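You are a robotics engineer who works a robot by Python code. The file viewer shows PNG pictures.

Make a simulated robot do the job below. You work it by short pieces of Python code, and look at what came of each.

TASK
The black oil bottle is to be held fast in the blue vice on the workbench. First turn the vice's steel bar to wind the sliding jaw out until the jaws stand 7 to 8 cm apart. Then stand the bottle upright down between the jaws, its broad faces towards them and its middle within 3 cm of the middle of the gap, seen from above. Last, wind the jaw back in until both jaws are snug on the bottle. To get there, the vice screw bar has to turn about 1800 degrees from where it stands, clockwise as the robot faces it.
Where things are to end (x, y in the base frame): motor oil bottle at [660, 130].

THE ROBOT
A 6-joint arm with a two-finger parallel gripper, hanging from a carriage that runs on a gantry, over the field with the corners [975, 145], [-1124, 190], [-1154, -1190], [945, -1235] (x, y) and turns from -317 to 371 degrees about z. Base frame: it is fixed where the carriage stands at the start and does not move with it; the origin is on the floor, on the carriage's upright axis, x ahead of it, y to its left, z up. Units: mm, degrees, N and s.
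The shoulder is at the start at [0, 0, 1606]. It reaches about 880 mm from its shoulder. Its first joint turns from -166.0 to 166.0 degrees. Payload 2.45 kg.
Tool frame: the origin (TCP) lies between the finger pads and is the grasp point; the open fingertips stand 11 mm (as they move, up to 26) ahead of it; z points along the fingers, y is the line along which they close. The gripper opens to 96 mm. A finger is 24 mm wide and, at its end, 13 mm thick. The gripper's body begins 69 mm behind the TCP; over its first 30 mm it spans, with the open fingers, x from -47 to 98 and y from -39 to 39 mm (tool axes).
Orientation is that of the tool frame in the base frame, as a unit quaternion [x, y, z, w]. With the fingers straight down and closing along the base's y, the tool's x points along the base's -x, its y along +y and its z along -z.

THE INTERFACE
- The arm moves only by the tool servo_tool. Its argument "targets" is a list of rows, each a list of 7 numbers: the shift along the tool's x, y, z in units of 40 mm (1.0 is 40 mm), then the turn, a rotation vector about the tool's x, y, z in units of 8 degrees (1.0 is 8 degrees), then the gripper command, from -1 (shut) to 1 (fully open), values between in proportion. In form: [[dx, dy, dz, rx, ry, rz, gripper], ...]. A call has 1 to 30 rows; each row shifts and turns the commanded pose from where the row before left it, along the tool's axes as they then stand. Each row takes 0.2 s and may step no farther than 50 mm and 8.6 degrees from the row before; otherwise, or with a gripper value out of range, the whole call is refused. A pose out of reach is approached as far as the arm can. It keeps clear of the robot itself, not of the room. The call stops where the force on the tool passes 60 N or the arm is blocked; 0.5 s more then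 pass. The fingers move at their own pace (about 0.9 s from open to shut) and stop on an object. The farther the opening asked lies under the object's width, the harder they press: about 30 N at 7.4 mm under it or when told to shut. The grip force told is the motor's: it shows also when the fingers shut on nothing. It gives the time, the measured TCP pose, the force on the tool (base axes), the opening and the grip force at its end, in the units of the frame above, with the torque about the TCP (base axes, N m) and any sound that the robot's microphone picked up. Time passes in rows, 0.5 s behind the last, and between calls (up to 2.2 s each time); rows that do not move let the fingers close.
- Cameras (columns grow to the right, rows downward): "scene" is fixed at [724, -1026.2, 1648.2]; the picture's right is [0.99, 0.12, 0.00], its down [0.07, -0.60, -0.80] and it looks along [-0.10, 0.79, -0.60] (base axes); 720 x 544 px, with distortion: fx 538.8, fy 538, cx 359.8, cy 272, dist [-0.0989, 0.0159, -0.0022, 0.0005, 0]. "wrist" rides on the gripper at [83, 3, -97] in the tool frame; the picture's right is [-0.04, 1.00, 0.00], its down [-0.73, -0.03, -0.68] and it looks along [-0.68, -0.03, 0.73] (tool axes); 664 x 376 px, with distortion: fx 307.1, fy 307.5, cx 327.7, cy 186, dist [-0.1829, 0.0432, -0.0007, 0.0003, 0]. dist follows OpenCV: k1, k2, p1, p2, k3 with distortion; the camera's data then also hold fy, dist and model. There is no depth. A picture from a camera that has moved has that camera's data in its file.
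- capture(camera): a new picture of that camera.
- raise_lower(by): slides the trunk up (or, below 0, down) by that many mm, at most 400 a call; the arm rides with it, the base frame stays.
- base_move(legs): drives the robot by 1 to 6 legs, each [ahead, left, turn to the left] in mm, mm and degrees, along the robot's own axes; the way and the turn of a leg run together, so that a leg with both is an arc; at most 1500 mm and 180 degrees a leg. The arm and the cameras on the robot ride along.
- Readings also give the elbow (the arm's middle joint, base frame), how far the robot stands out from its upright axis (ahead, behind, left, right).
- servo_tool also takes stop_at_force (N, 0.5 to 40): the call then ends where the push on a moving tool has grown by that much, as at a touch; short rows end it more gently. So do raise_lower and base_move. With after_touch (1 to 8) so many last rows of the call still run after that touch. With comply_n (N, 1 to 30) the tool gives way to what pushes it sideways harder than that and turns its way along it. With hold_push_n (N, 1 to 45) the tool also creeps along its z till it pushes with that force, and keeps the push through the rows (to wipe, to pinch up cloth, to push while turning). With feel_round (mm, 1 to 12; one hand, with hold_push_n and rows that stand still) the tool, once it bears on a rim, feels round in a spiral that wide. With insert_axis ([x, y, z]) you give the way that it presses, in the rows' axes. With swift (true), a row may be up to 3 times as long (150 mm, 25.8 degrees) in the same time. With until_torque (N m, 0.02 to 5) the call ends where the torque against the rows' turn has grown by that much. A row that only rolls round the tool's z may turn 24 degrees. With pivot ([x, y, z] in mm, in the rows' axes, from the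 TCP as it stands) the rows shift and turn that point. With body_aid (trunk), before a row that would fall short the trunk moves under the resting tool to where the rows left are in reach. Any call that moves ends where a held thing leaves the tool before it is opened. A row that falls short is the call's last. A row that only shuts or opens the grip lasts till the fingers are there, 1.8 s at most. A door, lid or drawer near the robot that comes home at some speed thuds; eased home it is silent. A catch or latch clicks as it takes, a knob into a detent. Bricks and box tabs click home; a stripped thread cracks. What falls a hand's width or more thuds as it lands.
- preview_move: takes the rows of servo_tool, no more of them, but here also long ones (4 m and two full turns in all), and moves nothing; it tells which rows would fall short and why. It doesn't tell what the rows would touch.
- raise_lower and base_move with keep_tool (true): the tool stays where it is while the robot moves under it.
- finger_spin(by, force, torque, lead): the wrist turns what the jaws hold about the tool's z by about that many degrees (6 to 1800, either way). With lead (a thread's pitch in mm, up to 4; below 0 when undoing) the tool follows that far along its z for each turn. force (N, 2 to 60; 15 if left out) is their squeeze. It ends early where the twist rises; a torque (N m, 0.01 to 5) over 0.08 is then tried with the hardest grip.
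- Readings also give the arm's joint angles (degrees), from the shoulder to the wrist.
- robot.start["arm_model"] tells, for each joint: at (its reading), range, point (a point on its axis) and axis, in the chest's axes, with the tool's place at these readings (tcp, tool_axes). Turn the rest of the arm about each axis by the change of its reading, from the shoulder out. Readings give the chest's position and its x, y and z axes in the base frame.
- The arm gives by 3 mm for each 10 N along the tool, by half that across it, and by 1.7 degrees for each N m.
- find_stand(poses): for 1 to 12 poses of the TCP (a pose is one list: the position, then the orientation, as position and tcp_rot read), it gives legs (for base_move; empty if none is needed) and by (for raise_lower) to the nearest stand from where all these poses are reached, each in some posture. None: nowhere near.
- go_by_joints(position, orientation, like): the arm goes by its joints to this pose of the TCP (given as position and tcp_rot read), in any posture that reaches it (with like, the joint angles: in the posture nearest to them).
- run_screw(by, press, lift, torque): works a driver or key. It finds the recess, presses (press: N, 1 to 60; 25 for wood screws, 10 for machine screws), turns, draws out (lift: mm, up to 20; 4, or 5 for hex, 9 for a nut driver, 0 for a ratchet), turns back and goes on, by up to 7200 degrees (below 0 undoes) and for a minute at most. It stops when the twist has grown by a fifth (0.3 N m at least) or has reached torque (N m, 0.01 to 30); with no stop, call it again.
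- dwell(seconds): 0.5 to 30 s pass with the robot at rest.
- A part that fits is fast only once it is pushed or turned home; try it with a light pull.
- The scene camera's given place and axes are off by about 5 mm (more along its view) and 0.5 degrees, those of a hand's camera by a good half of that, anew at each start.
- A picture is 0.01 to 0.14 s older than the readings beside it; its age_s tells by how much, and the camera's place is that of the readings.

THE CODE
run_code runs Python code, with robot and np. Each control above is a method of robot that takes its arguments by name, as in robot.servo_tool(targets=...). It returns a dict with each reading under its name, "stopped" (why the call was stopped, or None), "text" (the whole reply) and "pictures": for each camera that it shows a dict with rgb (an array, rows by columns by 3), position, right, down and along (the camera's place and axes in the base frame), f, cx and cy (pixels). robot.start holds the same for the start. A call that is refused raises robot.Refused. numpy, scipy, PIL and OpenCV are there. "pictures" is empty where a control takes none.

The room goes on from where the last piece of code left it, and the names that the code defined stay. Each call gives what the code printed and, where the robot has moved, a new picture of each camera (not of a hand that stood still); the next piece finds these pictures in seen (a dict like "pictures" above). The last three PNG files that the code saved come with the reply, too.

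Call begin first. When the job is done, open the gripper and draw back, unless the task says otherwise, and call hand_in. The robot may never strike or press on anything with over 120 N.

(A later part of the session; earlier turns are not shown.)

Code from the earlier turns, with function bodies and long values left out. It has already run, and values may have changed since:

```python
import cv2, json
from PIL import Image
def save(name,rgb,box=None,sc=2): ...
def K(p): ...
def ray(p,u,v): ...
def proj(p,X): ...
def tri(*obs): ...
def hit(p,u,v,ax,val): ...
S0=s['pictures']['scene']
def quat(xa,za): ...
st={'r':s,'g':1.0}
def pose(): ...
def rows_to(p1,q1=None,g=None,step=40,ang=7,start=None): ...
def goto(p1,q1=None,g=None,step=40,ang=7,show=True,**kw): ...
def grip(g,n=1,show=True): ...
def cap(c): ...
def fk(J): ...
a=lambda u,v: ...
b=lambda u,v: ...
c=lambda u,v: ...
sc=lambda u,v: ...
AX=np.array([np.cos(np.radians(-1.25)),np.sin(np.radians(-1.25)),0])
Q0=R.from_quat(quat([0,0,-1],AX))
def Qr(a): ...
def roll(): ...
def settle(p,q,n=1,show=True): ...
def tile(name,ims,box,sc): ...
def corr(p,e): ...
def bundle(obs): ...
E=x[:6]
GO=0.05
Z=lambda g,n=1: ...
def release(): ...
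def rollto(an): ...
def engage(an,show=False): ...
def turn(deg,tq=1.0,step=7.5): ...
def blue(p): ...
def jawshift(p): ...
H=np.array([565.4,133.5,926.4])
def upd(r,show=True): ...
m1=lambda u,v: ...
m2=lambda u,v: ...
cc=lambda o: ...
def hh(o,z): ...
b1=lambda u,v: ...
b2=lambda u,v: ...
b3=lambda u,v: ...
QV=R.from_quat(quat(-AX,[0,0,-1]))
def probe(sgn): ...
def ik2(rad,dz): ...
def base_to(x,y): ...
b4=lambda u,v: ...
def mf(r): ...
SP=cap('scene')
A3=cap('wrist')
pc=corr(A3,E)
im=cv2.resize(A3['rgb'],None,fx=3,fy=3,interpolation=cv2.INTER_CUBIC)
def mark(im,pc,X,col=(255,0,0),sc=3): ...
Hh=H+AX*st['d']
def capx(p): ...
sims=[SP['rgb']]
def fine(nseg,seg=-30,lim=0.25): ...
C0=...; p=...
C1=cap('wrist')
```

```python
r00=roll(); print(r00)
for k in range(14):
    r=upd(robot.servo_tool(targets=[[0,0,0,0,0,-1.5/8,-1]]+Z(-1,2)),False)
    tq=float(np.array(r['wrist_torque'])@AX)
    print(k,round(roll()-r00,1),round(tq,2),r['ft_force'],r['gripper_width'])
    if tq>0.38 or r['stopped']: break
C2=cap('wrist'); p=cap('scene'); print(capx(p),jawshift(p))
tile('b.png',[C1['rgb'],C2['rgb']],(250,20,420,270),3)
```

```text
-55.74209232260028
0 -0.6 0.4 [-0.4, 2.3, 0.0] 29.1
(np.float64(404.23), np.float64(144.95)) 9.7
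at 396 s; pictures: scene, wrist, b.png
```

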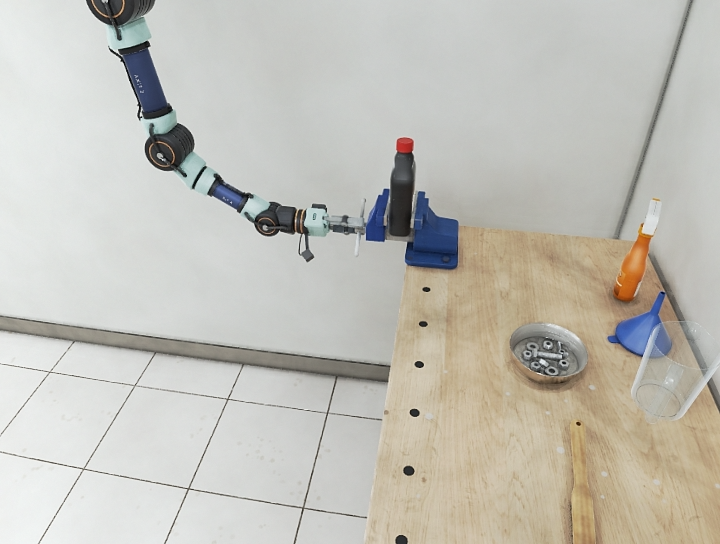

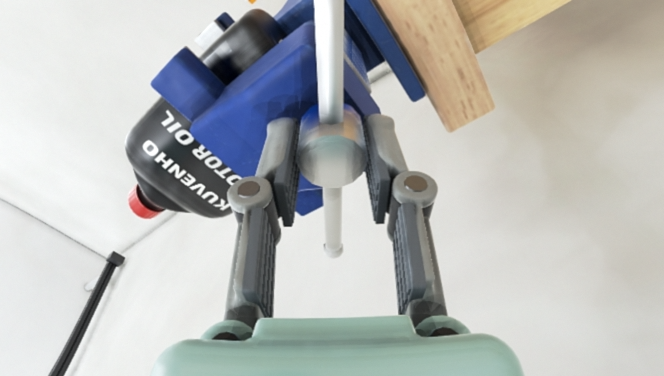

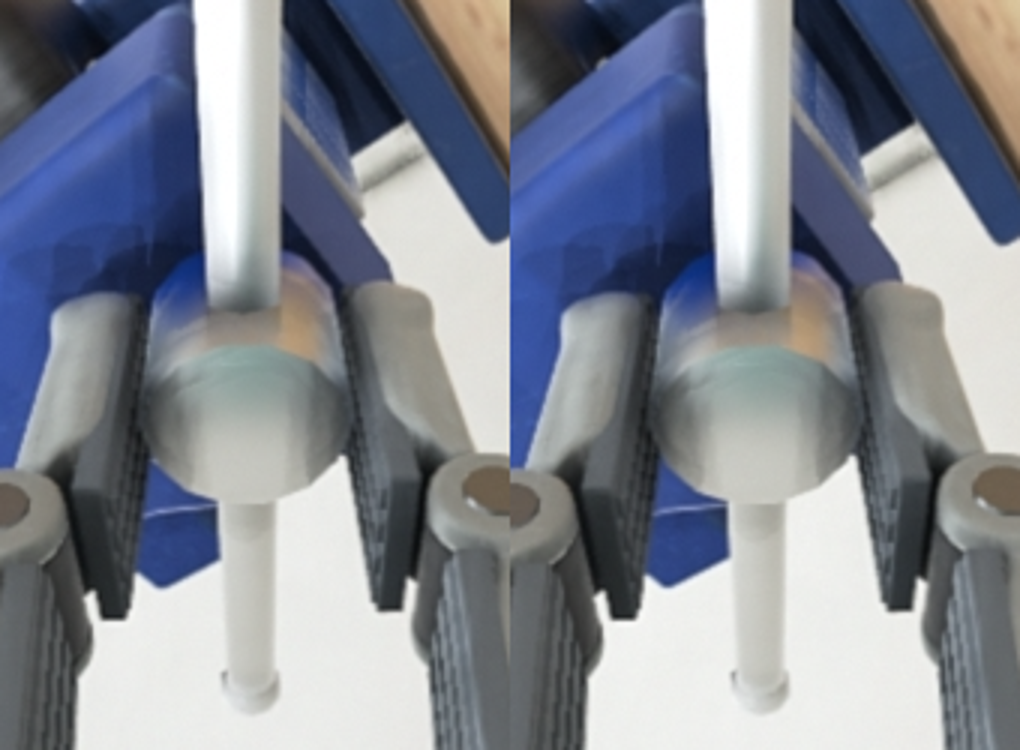

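```python
r=upd(robot.dwell(seconds=1.0)); print(roll()-r00)
r=upd(robot.servo_tool(targets=[[0,0,0,0,0,-1.0/8,-1]]+Z(-1,3))); print(roll()-r00)
r=upd(robot.dwell(seconds=1.0)); print(roll()-r00)
C3=cap('wrist')
```

```text
t 396.9 p [551.3, 136.1, 928.3] q [-0.331, 0.625, -0.338, 0.62] F [-1.4, 1.5, 0.8] T [0.25, 0.13, 0.08] w 29.1 gf 29.8 J [-0.4, 1.5, 0.0, 57.6, -0.8, 30.9, -55.9] stop None ['mean force: [-0.05, 1.7, -0.89]']
-0.7610679863661076
t 397.8 p [551.3, 136.2, 928.2] q [-0.334, 0.622, -0.346, 0.618] F [1.1, 2.3, -0.5] T [0.49, 0.17, 0.14] w 29.1 gf 29.7 J [-0.6, 1.6, 0.0, 57.3, -0.3, 31.2, -57.2] stop None ['mean force: [-0.48, 1.88, 0.03]']
-1.7353594855668675
t 398.8 p [551.4, 136.2, 928.2] q [-0.335, 0.621, -0.347, 0.618] F [2.3, 2.8, -0.3] T [0.39, 0.22, 0.14] w 29.8 gf 30.1 J [-0.5, 1.6, 0.0, 57.3, -0.4, 31.2, -57.3] stop None ['mean force: [-0.13, 2.38, -0.77]']
-1.9155316828564963
at 399 s; pictures: scene, wrist
```

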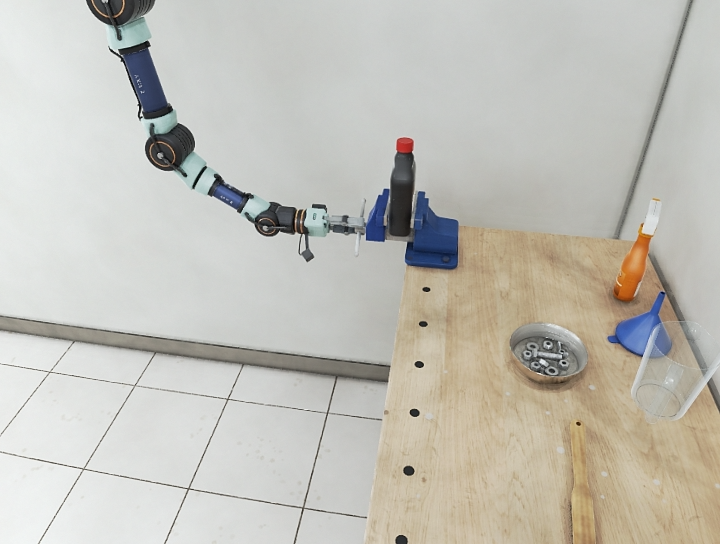

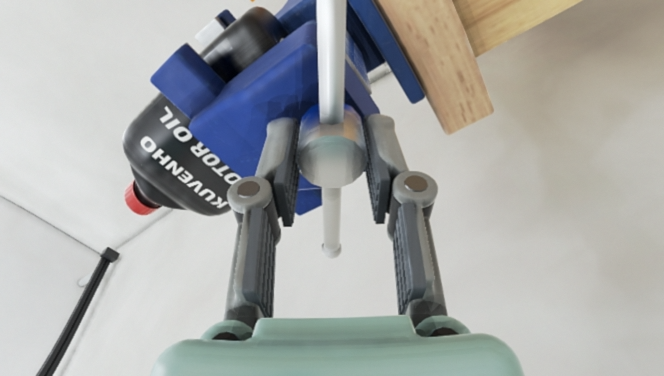

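```python
release(); C4=cap('wrist'); upd(robot.dwell(seconds=5)); C5=cap('wrist')
p=cap('scene'); print(capx(p),jawshift(p))
tile('b.png',[C3['rgb'],C4['rgb'],C5['rgb']],(270,0,400,270),3)
goto(H-AX*140,None,show=False); rollto(0)
p=cap('scene'); save('a.png',p['rgb'],(345,125,465,265),7)
```

```text
t 405.9 p [524.4, 134.7, 927.3] q [-0.338, 0.619, -0.349, 0.617] F [0.1, 0.4, -0.4] T [0.0, -0.02, 0.03] w 50.5 gf 0.1 J [-0.2, -3.1, 0.0, 62.5, -1.2, 30.8, -57.2] stop None ['mean force: [-0.04, -0.04, -0.02]']
(np.float64(404.22), np.float64(144.95)) 9.7
at 408 s; pictures: scene, wrist, b.png, a.png
```

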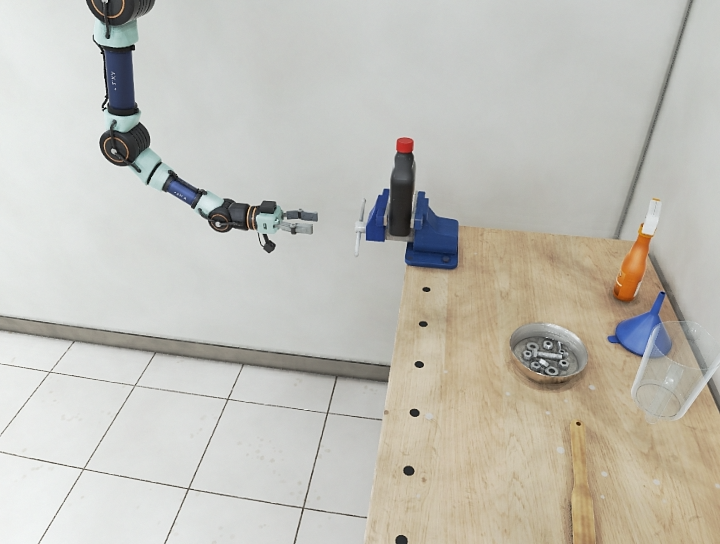

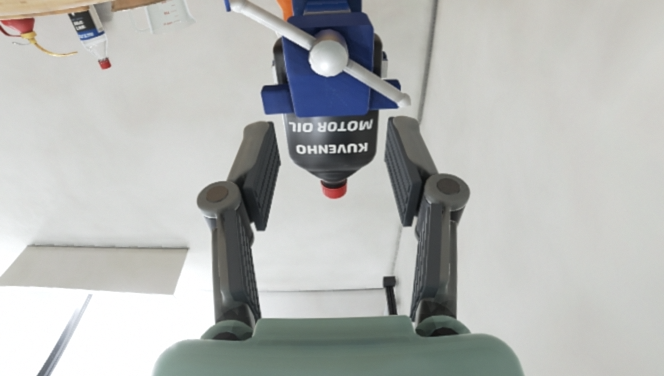

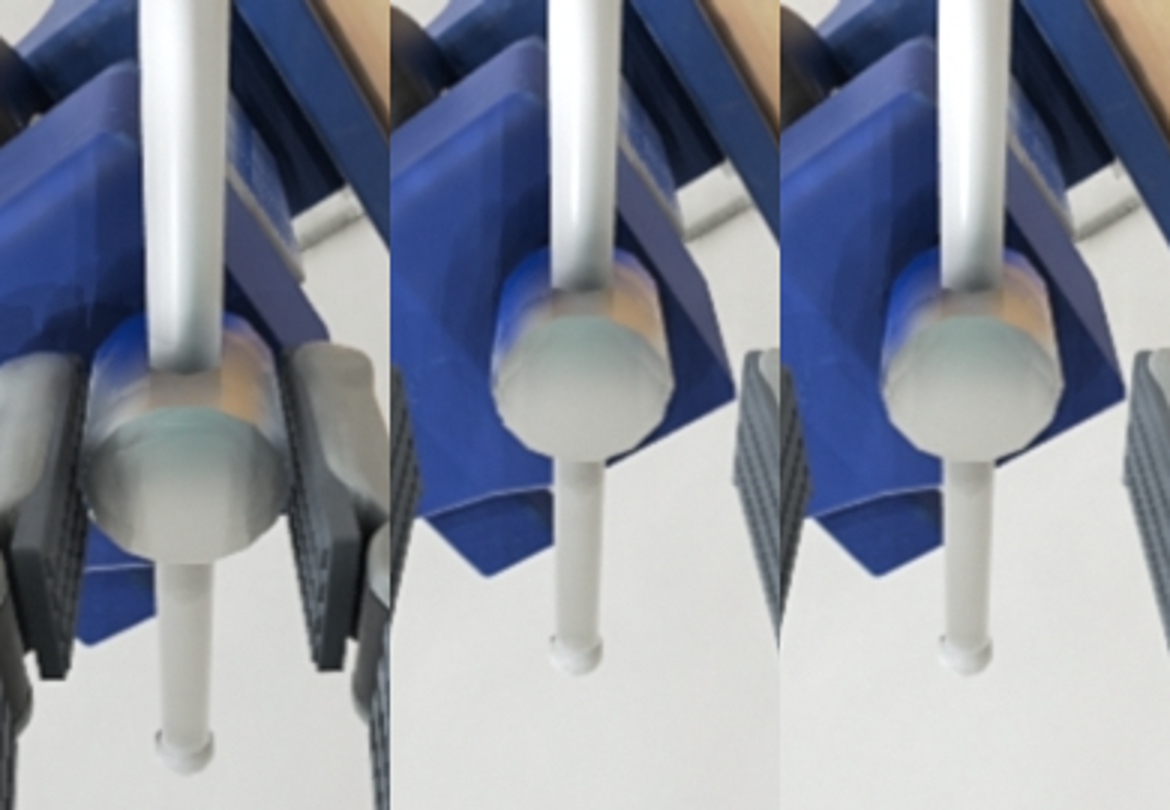

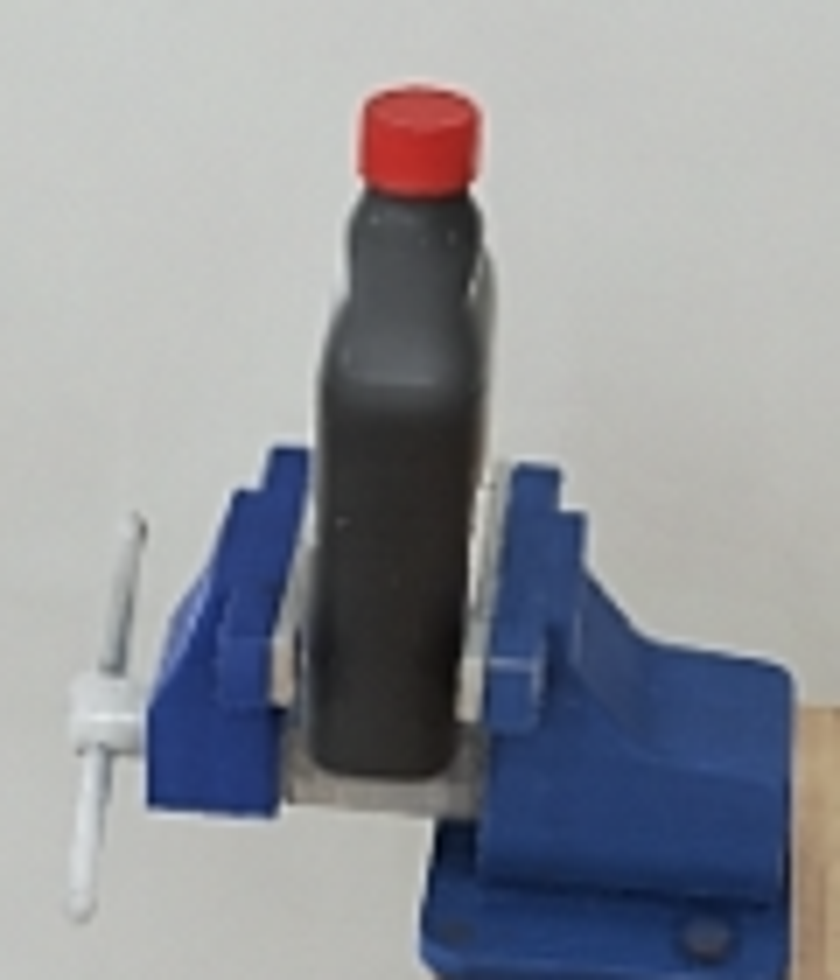

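```python
upd(robot.go_by_joints(position=[400,135,925],orientation=list(QV.as_quat()),like=[0,3,0,98,0,-101,0]))
upd(robot.raise_lower(by=178))
base_to(-40,143)
goto([500,132,1150],QV,g=0.5); goto([515,132,1215],QV)
F1=cap('wrist')
base_to(112,143)
settle([667,130.5,1212],QV)
F2=cap('wrist'); print(proj(corr(F2,E),[667,130.5,1168.5]))
save('a.png',F2['rgb'],(220,0,450,230),4)
save('b.png',F1['rgb'],(220,0,450,300),3)
```

```text
t 411.2 p [400.9, 135.8, 925.3] q [0.013, 1.0, 0.0, 0.001] F [0.2, 0.1, 0.1] T [0.02, -0.04, 0.02] w 50.5 gf 0.0 J [-0.2, 2.8, 0.0, 99.8, 0.0, -102.5, 0.1] stop None []
t 413.9 p [400.9, 135.0, 1102.9] q [0.013, 1.0, -0.001, 0.001] F [-0.2, -0.2, 0.1] T [0.02, 0.02, -0.02] w 50.5 gf 0.1 J [-0.3, 2.8, 0.0, 99.7, -0.1, -102.5, 0.2] stop None []
t 415.2 p [319.0, 138.2, 1102.6] q [0.014, 1.0, 0.0, 0.0] F [0.2, -0.3, -0.6] T [0.02, 0.0, -0.02] w 50.5 gf 0.1 J [-0.3, 2.8, 0.0, 99.8, -0.1, -102.5, 0.2] stop None []
t 416.7 p [498.2, 129.0, 1150.6] q [0.01, 1.0, 0.0, -0.001] F [-0.1, 0.1, 0.6] T [0.01, -0.02, -0.01] w 72.5 gf 0.0 J [0.2, 35.0, 0.0, 60.8, 0.0, -96.0, -0.7] stop None []
t 417.6 p [513.9, 133.3, 1215.1] q [0.009, 1.0, 0.0, 0.002] F [-0.2, 0.7, 0.1] T [0.02, 0.0, 0.0] w 72.5 gf 0.1 J [-0.4, 38.9, 0.0, 66.1, 0.0, -104.9, -0.2] stop None []
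t 419.1 p [664.2, 129.9, 1215.4] q [0.009, 1.0, 0.0, 0.002] F [-0.4, 0.1, 0.5] T [0.02, 0.0, -0.02] w 72.5 gf 0.1 J [-0.4, 39.0, 0.0, 66.1, 0.0, -105.0, -0.2] stop None []
t 419.8 p [668.7, 132.0, 1212.4] q [0.009, 1.0, 0.0, 0.002] F [-0.2, 0.0, -0.1] T [0.01, 0.0, -0.01] w 72.5 gf 0.2 J [-0.6, 39.5, 0.0, 64.6, 0.0, -104.0, 0.0] stop None ['mean force: [0.11, 0.19, -0.62]']
[[328.8390989  115.99487783]]
at 420 s; pictures: scene, wrist, a.png, b.png
```

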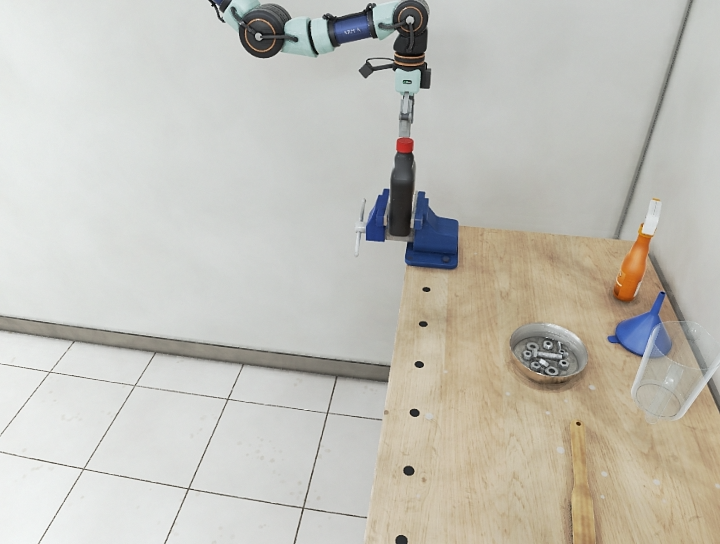

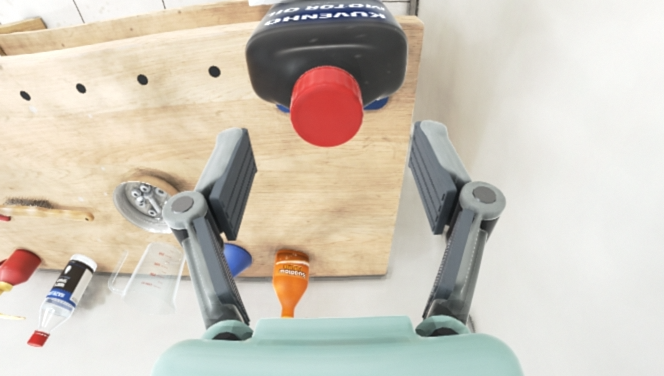

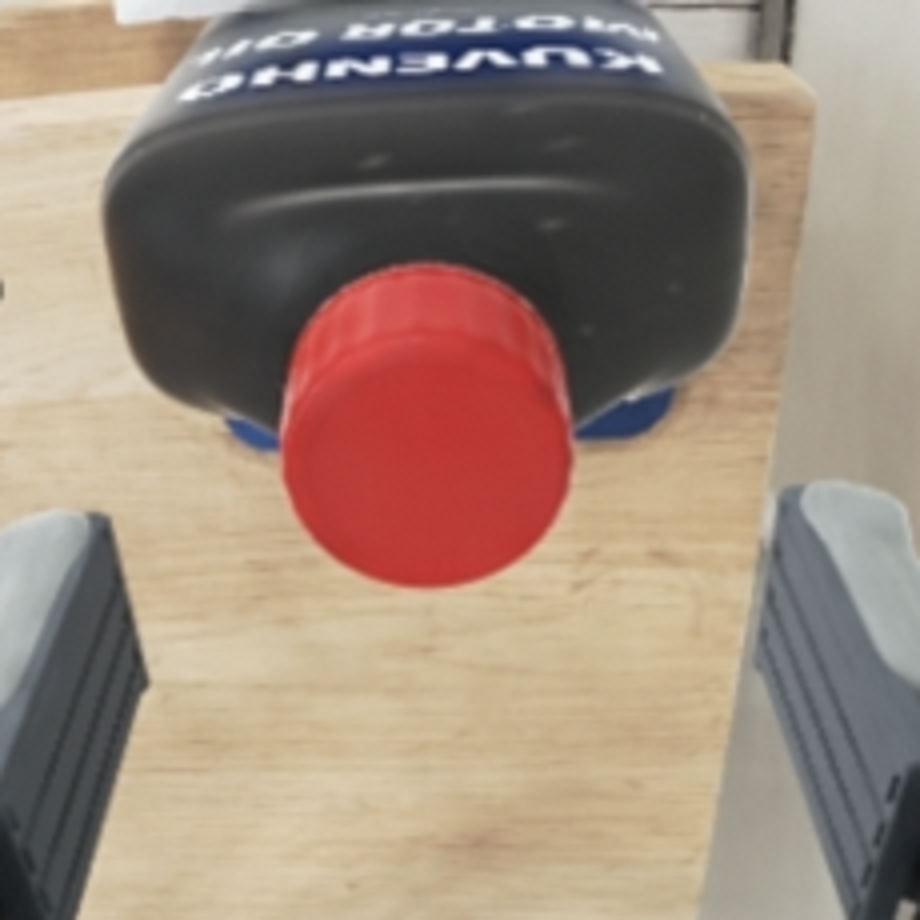

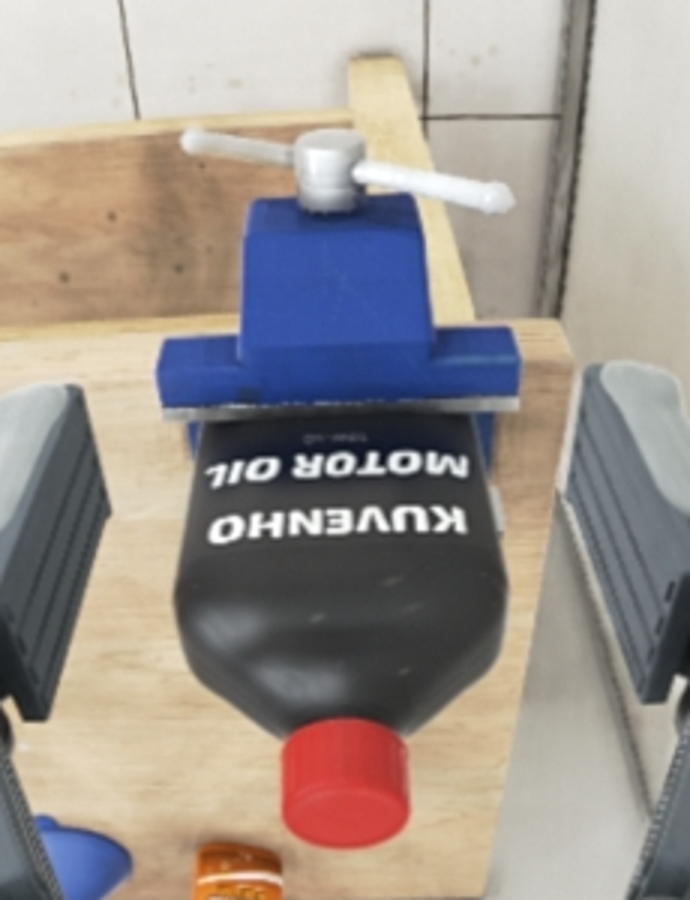

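```python
cp=hit(corr(F2,E),220+427/4-.5,460/4-.5,2,1168.5); print(cp)
goto([cp[0],cp[1],1170],QV,step=10,stop_at_force=5)
grip(-0.05,2,show=False); r=grip(-1,5); z0=r['position'][2]; P0=cap('wrist')
n=0
for k in range(8):
    r=upd(robot.servo_tool(targets=[[0,0,-1/40,0,0,0,-1]]+Z(-1,3)),False); n+=1
    print(k,round(r['position'][2]-z0,1),mf(r))
    if mf(r)[2]<-14 or r['position'][2]-z0>2.5: break
P1=cap('wrist'); p=cap('scene')
r=upd(robot.servo_tool(targets=[[0,0,1/40,0,0,0,-1]]*n+Z(-1,3)))
tile('a.png',[P0['rgb'],P1['rgb']],(200,0,450,230),3)
```

```text
[ 666.   129.2 1168.5]
t 422.0 p [664.8, 128.8, 1169.3] q [0.014, 1.0, -0.001, -0.006] F [0.6, -0.1, 0.5] T [0.0, 0.0, 0.0] w 72.5 gf 0.1 J [-0.2, 38.7, 0.0, 57.8, -0.1, -97.1, 0.1] stop None []
t 424.6 p [665.1, 129.6, 1170.6] q [0.014, 1.0, 0.003, -0.005] F [-0.7, 2.6, -0.7] T [0.14, 0.02, -0.02] w 39.7 gf 29.1 J [-0.1, 38.8, 0.0, 57.8, 0.4, -97.2, 0.1] stop None ['mean force: [-0.26, 2.02, 0.27]']
0 0.0 [ 1.68  2.01 -3.92]
1 0.0 [ 2.13  2.13 -5.21]
2 0.0 [ 2.98  2.35 -7.9 ]
3 0.1 [ 4.23  2.22 -9.98]
4 0.1 [  5.66   2.58 -13.08]
5 0.1 [  6.71   2.18 -15.77]
t 431.9 p [665.2, 129.2, 1170.7] q [0.014, 1.0, 0.001, -0.004] F [0.3, 0.4, -0.4] T [0.09, 0.01, 0.0] w 39.7 gf 29.2 J [-0.2, 38.7, 0.0, 58.0, 0.2, -97.1, 0.2] stop None ['mean force: [-0.13, 0.46, 0.92]']
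at 432 s; pictures: scene, wrist, a.png
```

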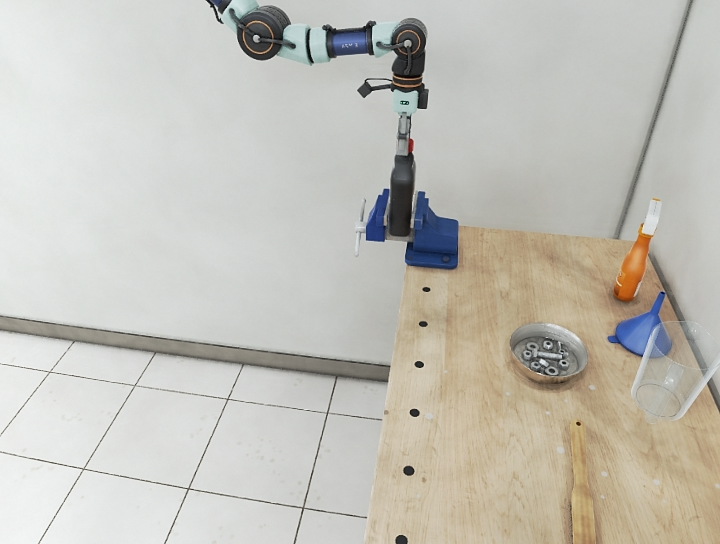

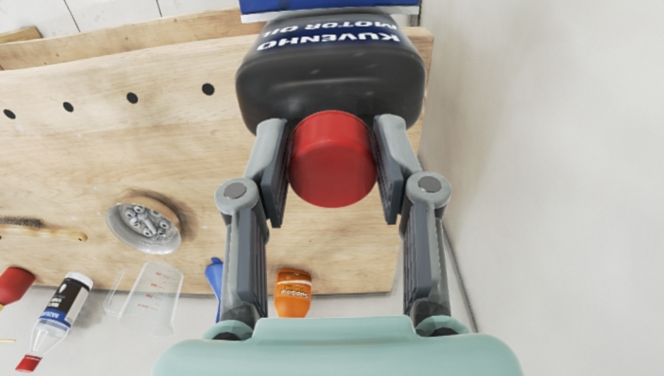

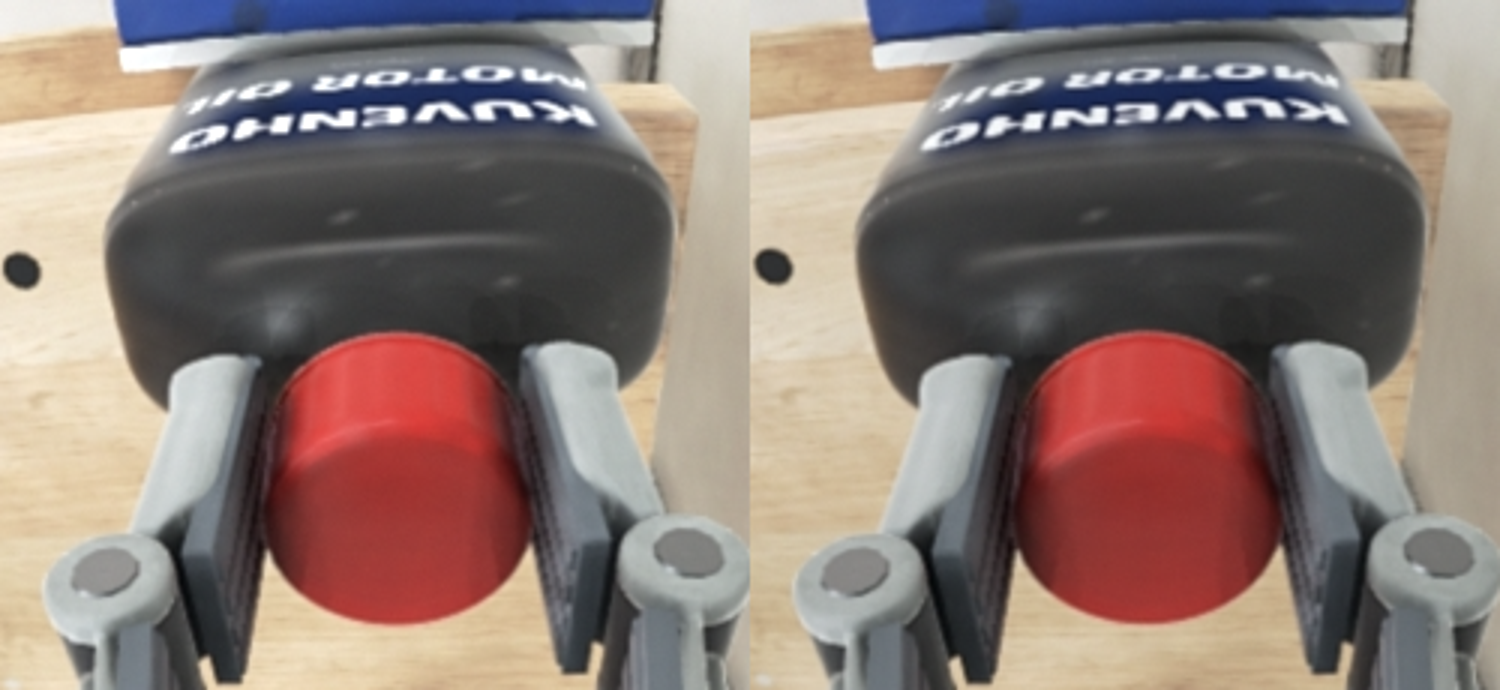

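```python
grip(1.0,3,show=False)
goto([665,129.5,1220],QV,step=15)
base_to(-150,100)
upd(robot.dwell(seconds=2))
p=cap('scene'); print(capx(p),jawshift(p))
save('a.png',p['rgb'],(345,125,465,265),7)
tile('b.png',[S0['rgb'],p['rgb']],(340,120,720,544),2)
```

```text
t 434.7 p [665.1, 128.6, 1221.7] q [0.01, 1.0, 0.0, -0.002] F [1.1, -0.3, -0.8] T [0.01, 0.0, 0.01] w 96.2 gf 0.0 J [-0.2, 39.3, 0.0, 66.4, 0.0, -105.9, -0.3] stop None []
t 436.7 p [411.6, 82.9, 1220.3] q [0.01, 1.0, 0.0, -0.002] F [0.6, -0.2, -0.3] T [0.0, 0.02, 0.01] w 96.2 gf 0.1 J [-0.2, 39.3, 0.0, 66.4, 0.0, -105.9, -0.3] stop None []
t 438.7 p [411.7, 84.7, 1220.4] q [0.01, 1.0, 0.0, -0.002] F [0.4, -0.2, 0.0] T [0.0, 0.0, 0.0] w 96.2 gf 0.2 J [-0.2, 39.3, 0.0, 66.4, 0.0, -105.9, -0.3] stop None ['mean force: [0.01, -0.03, 0.16]']
(np.float64(404.23), np.float64(145.01)) 9.7
at 439 s; pictures: scene, wrist, a.png, b.png
```

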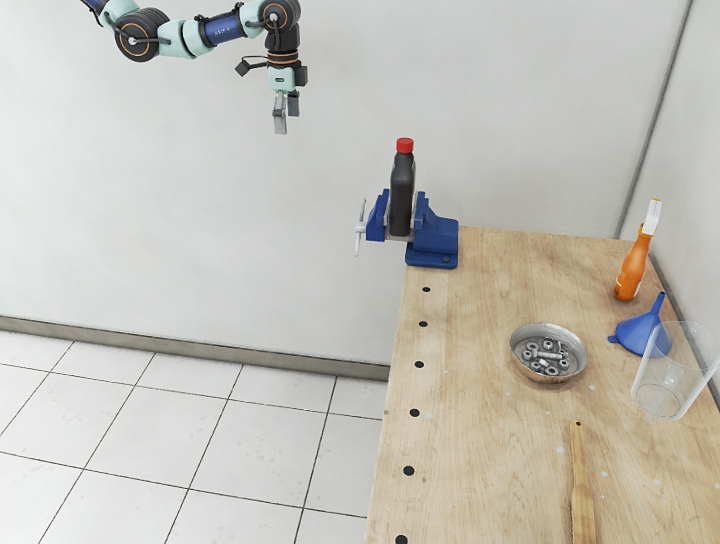

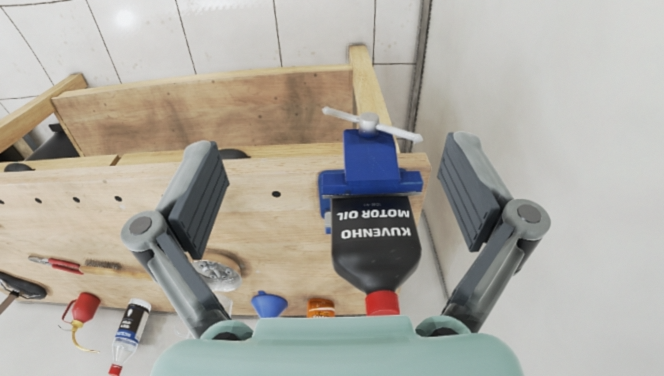

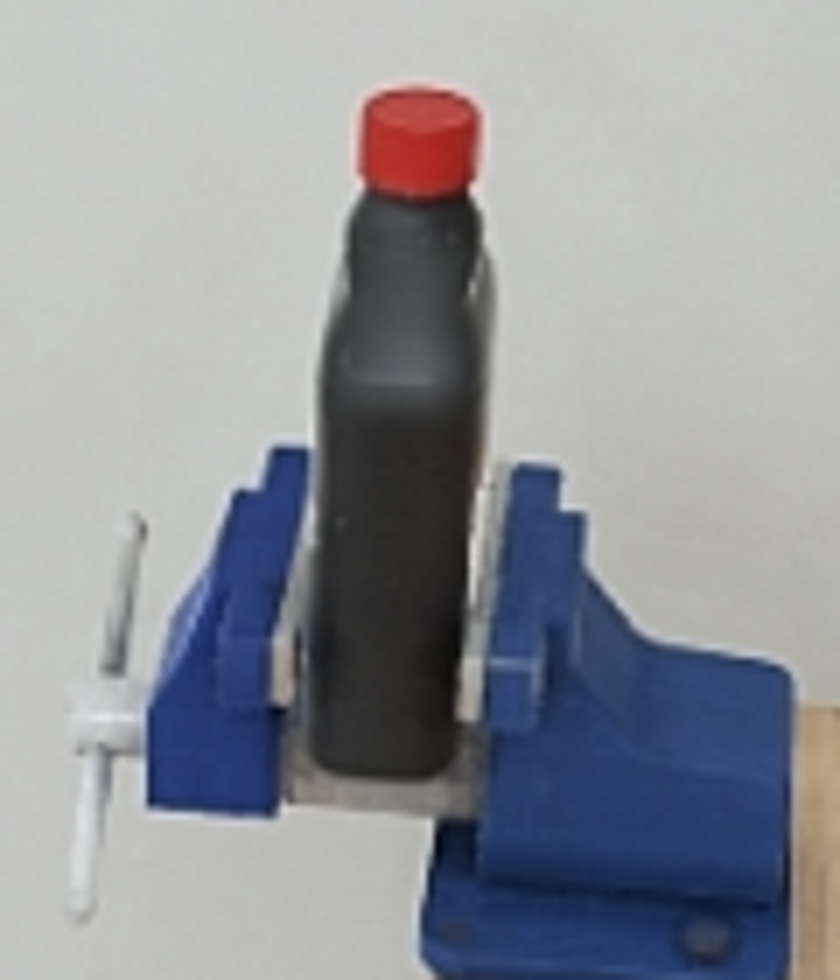

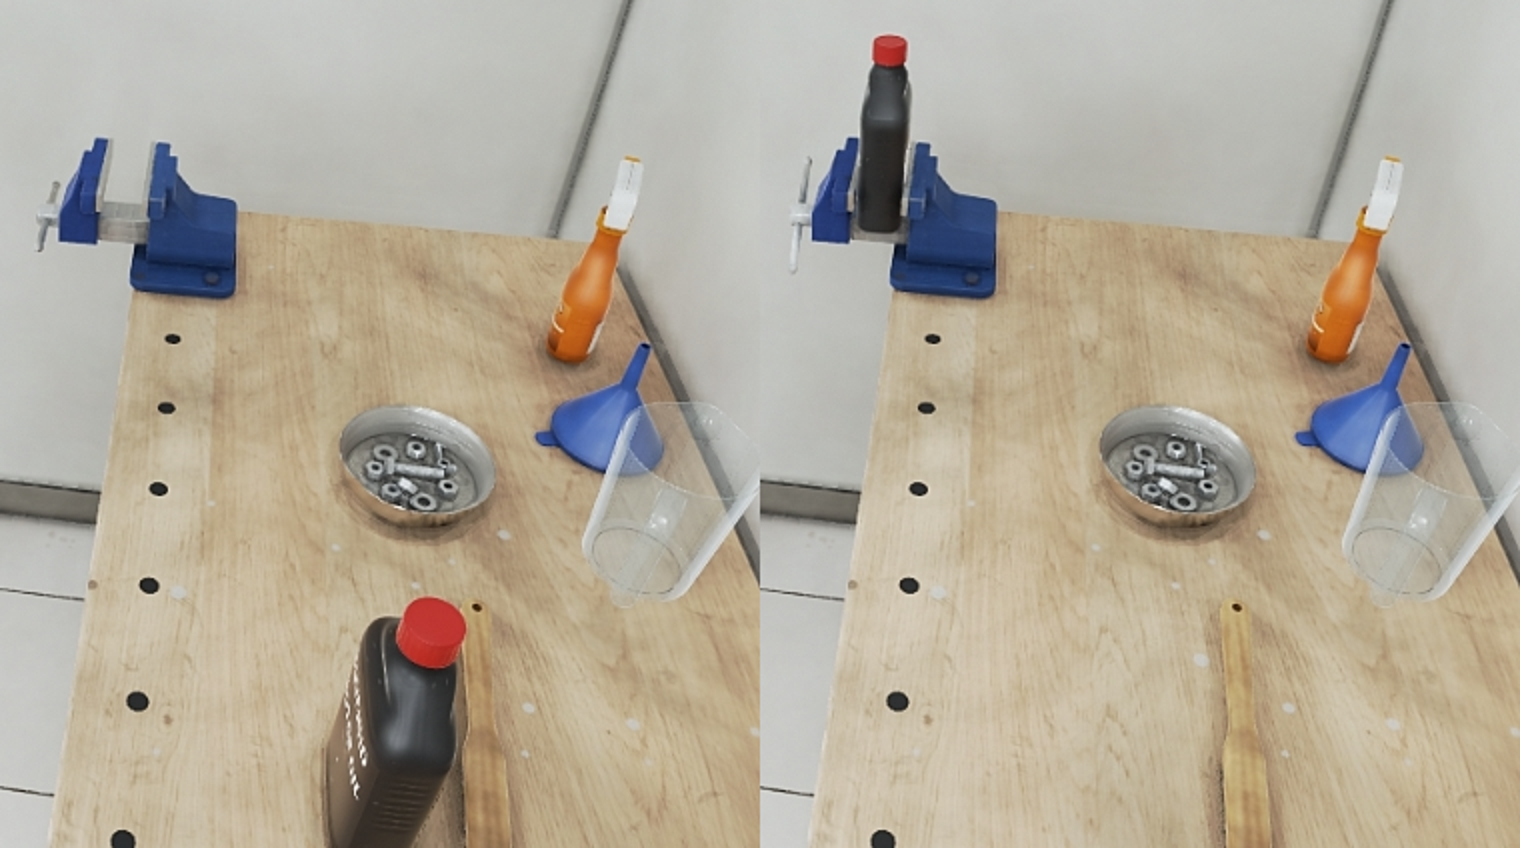

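Request:
hand_in()

```text
Handed in.
```

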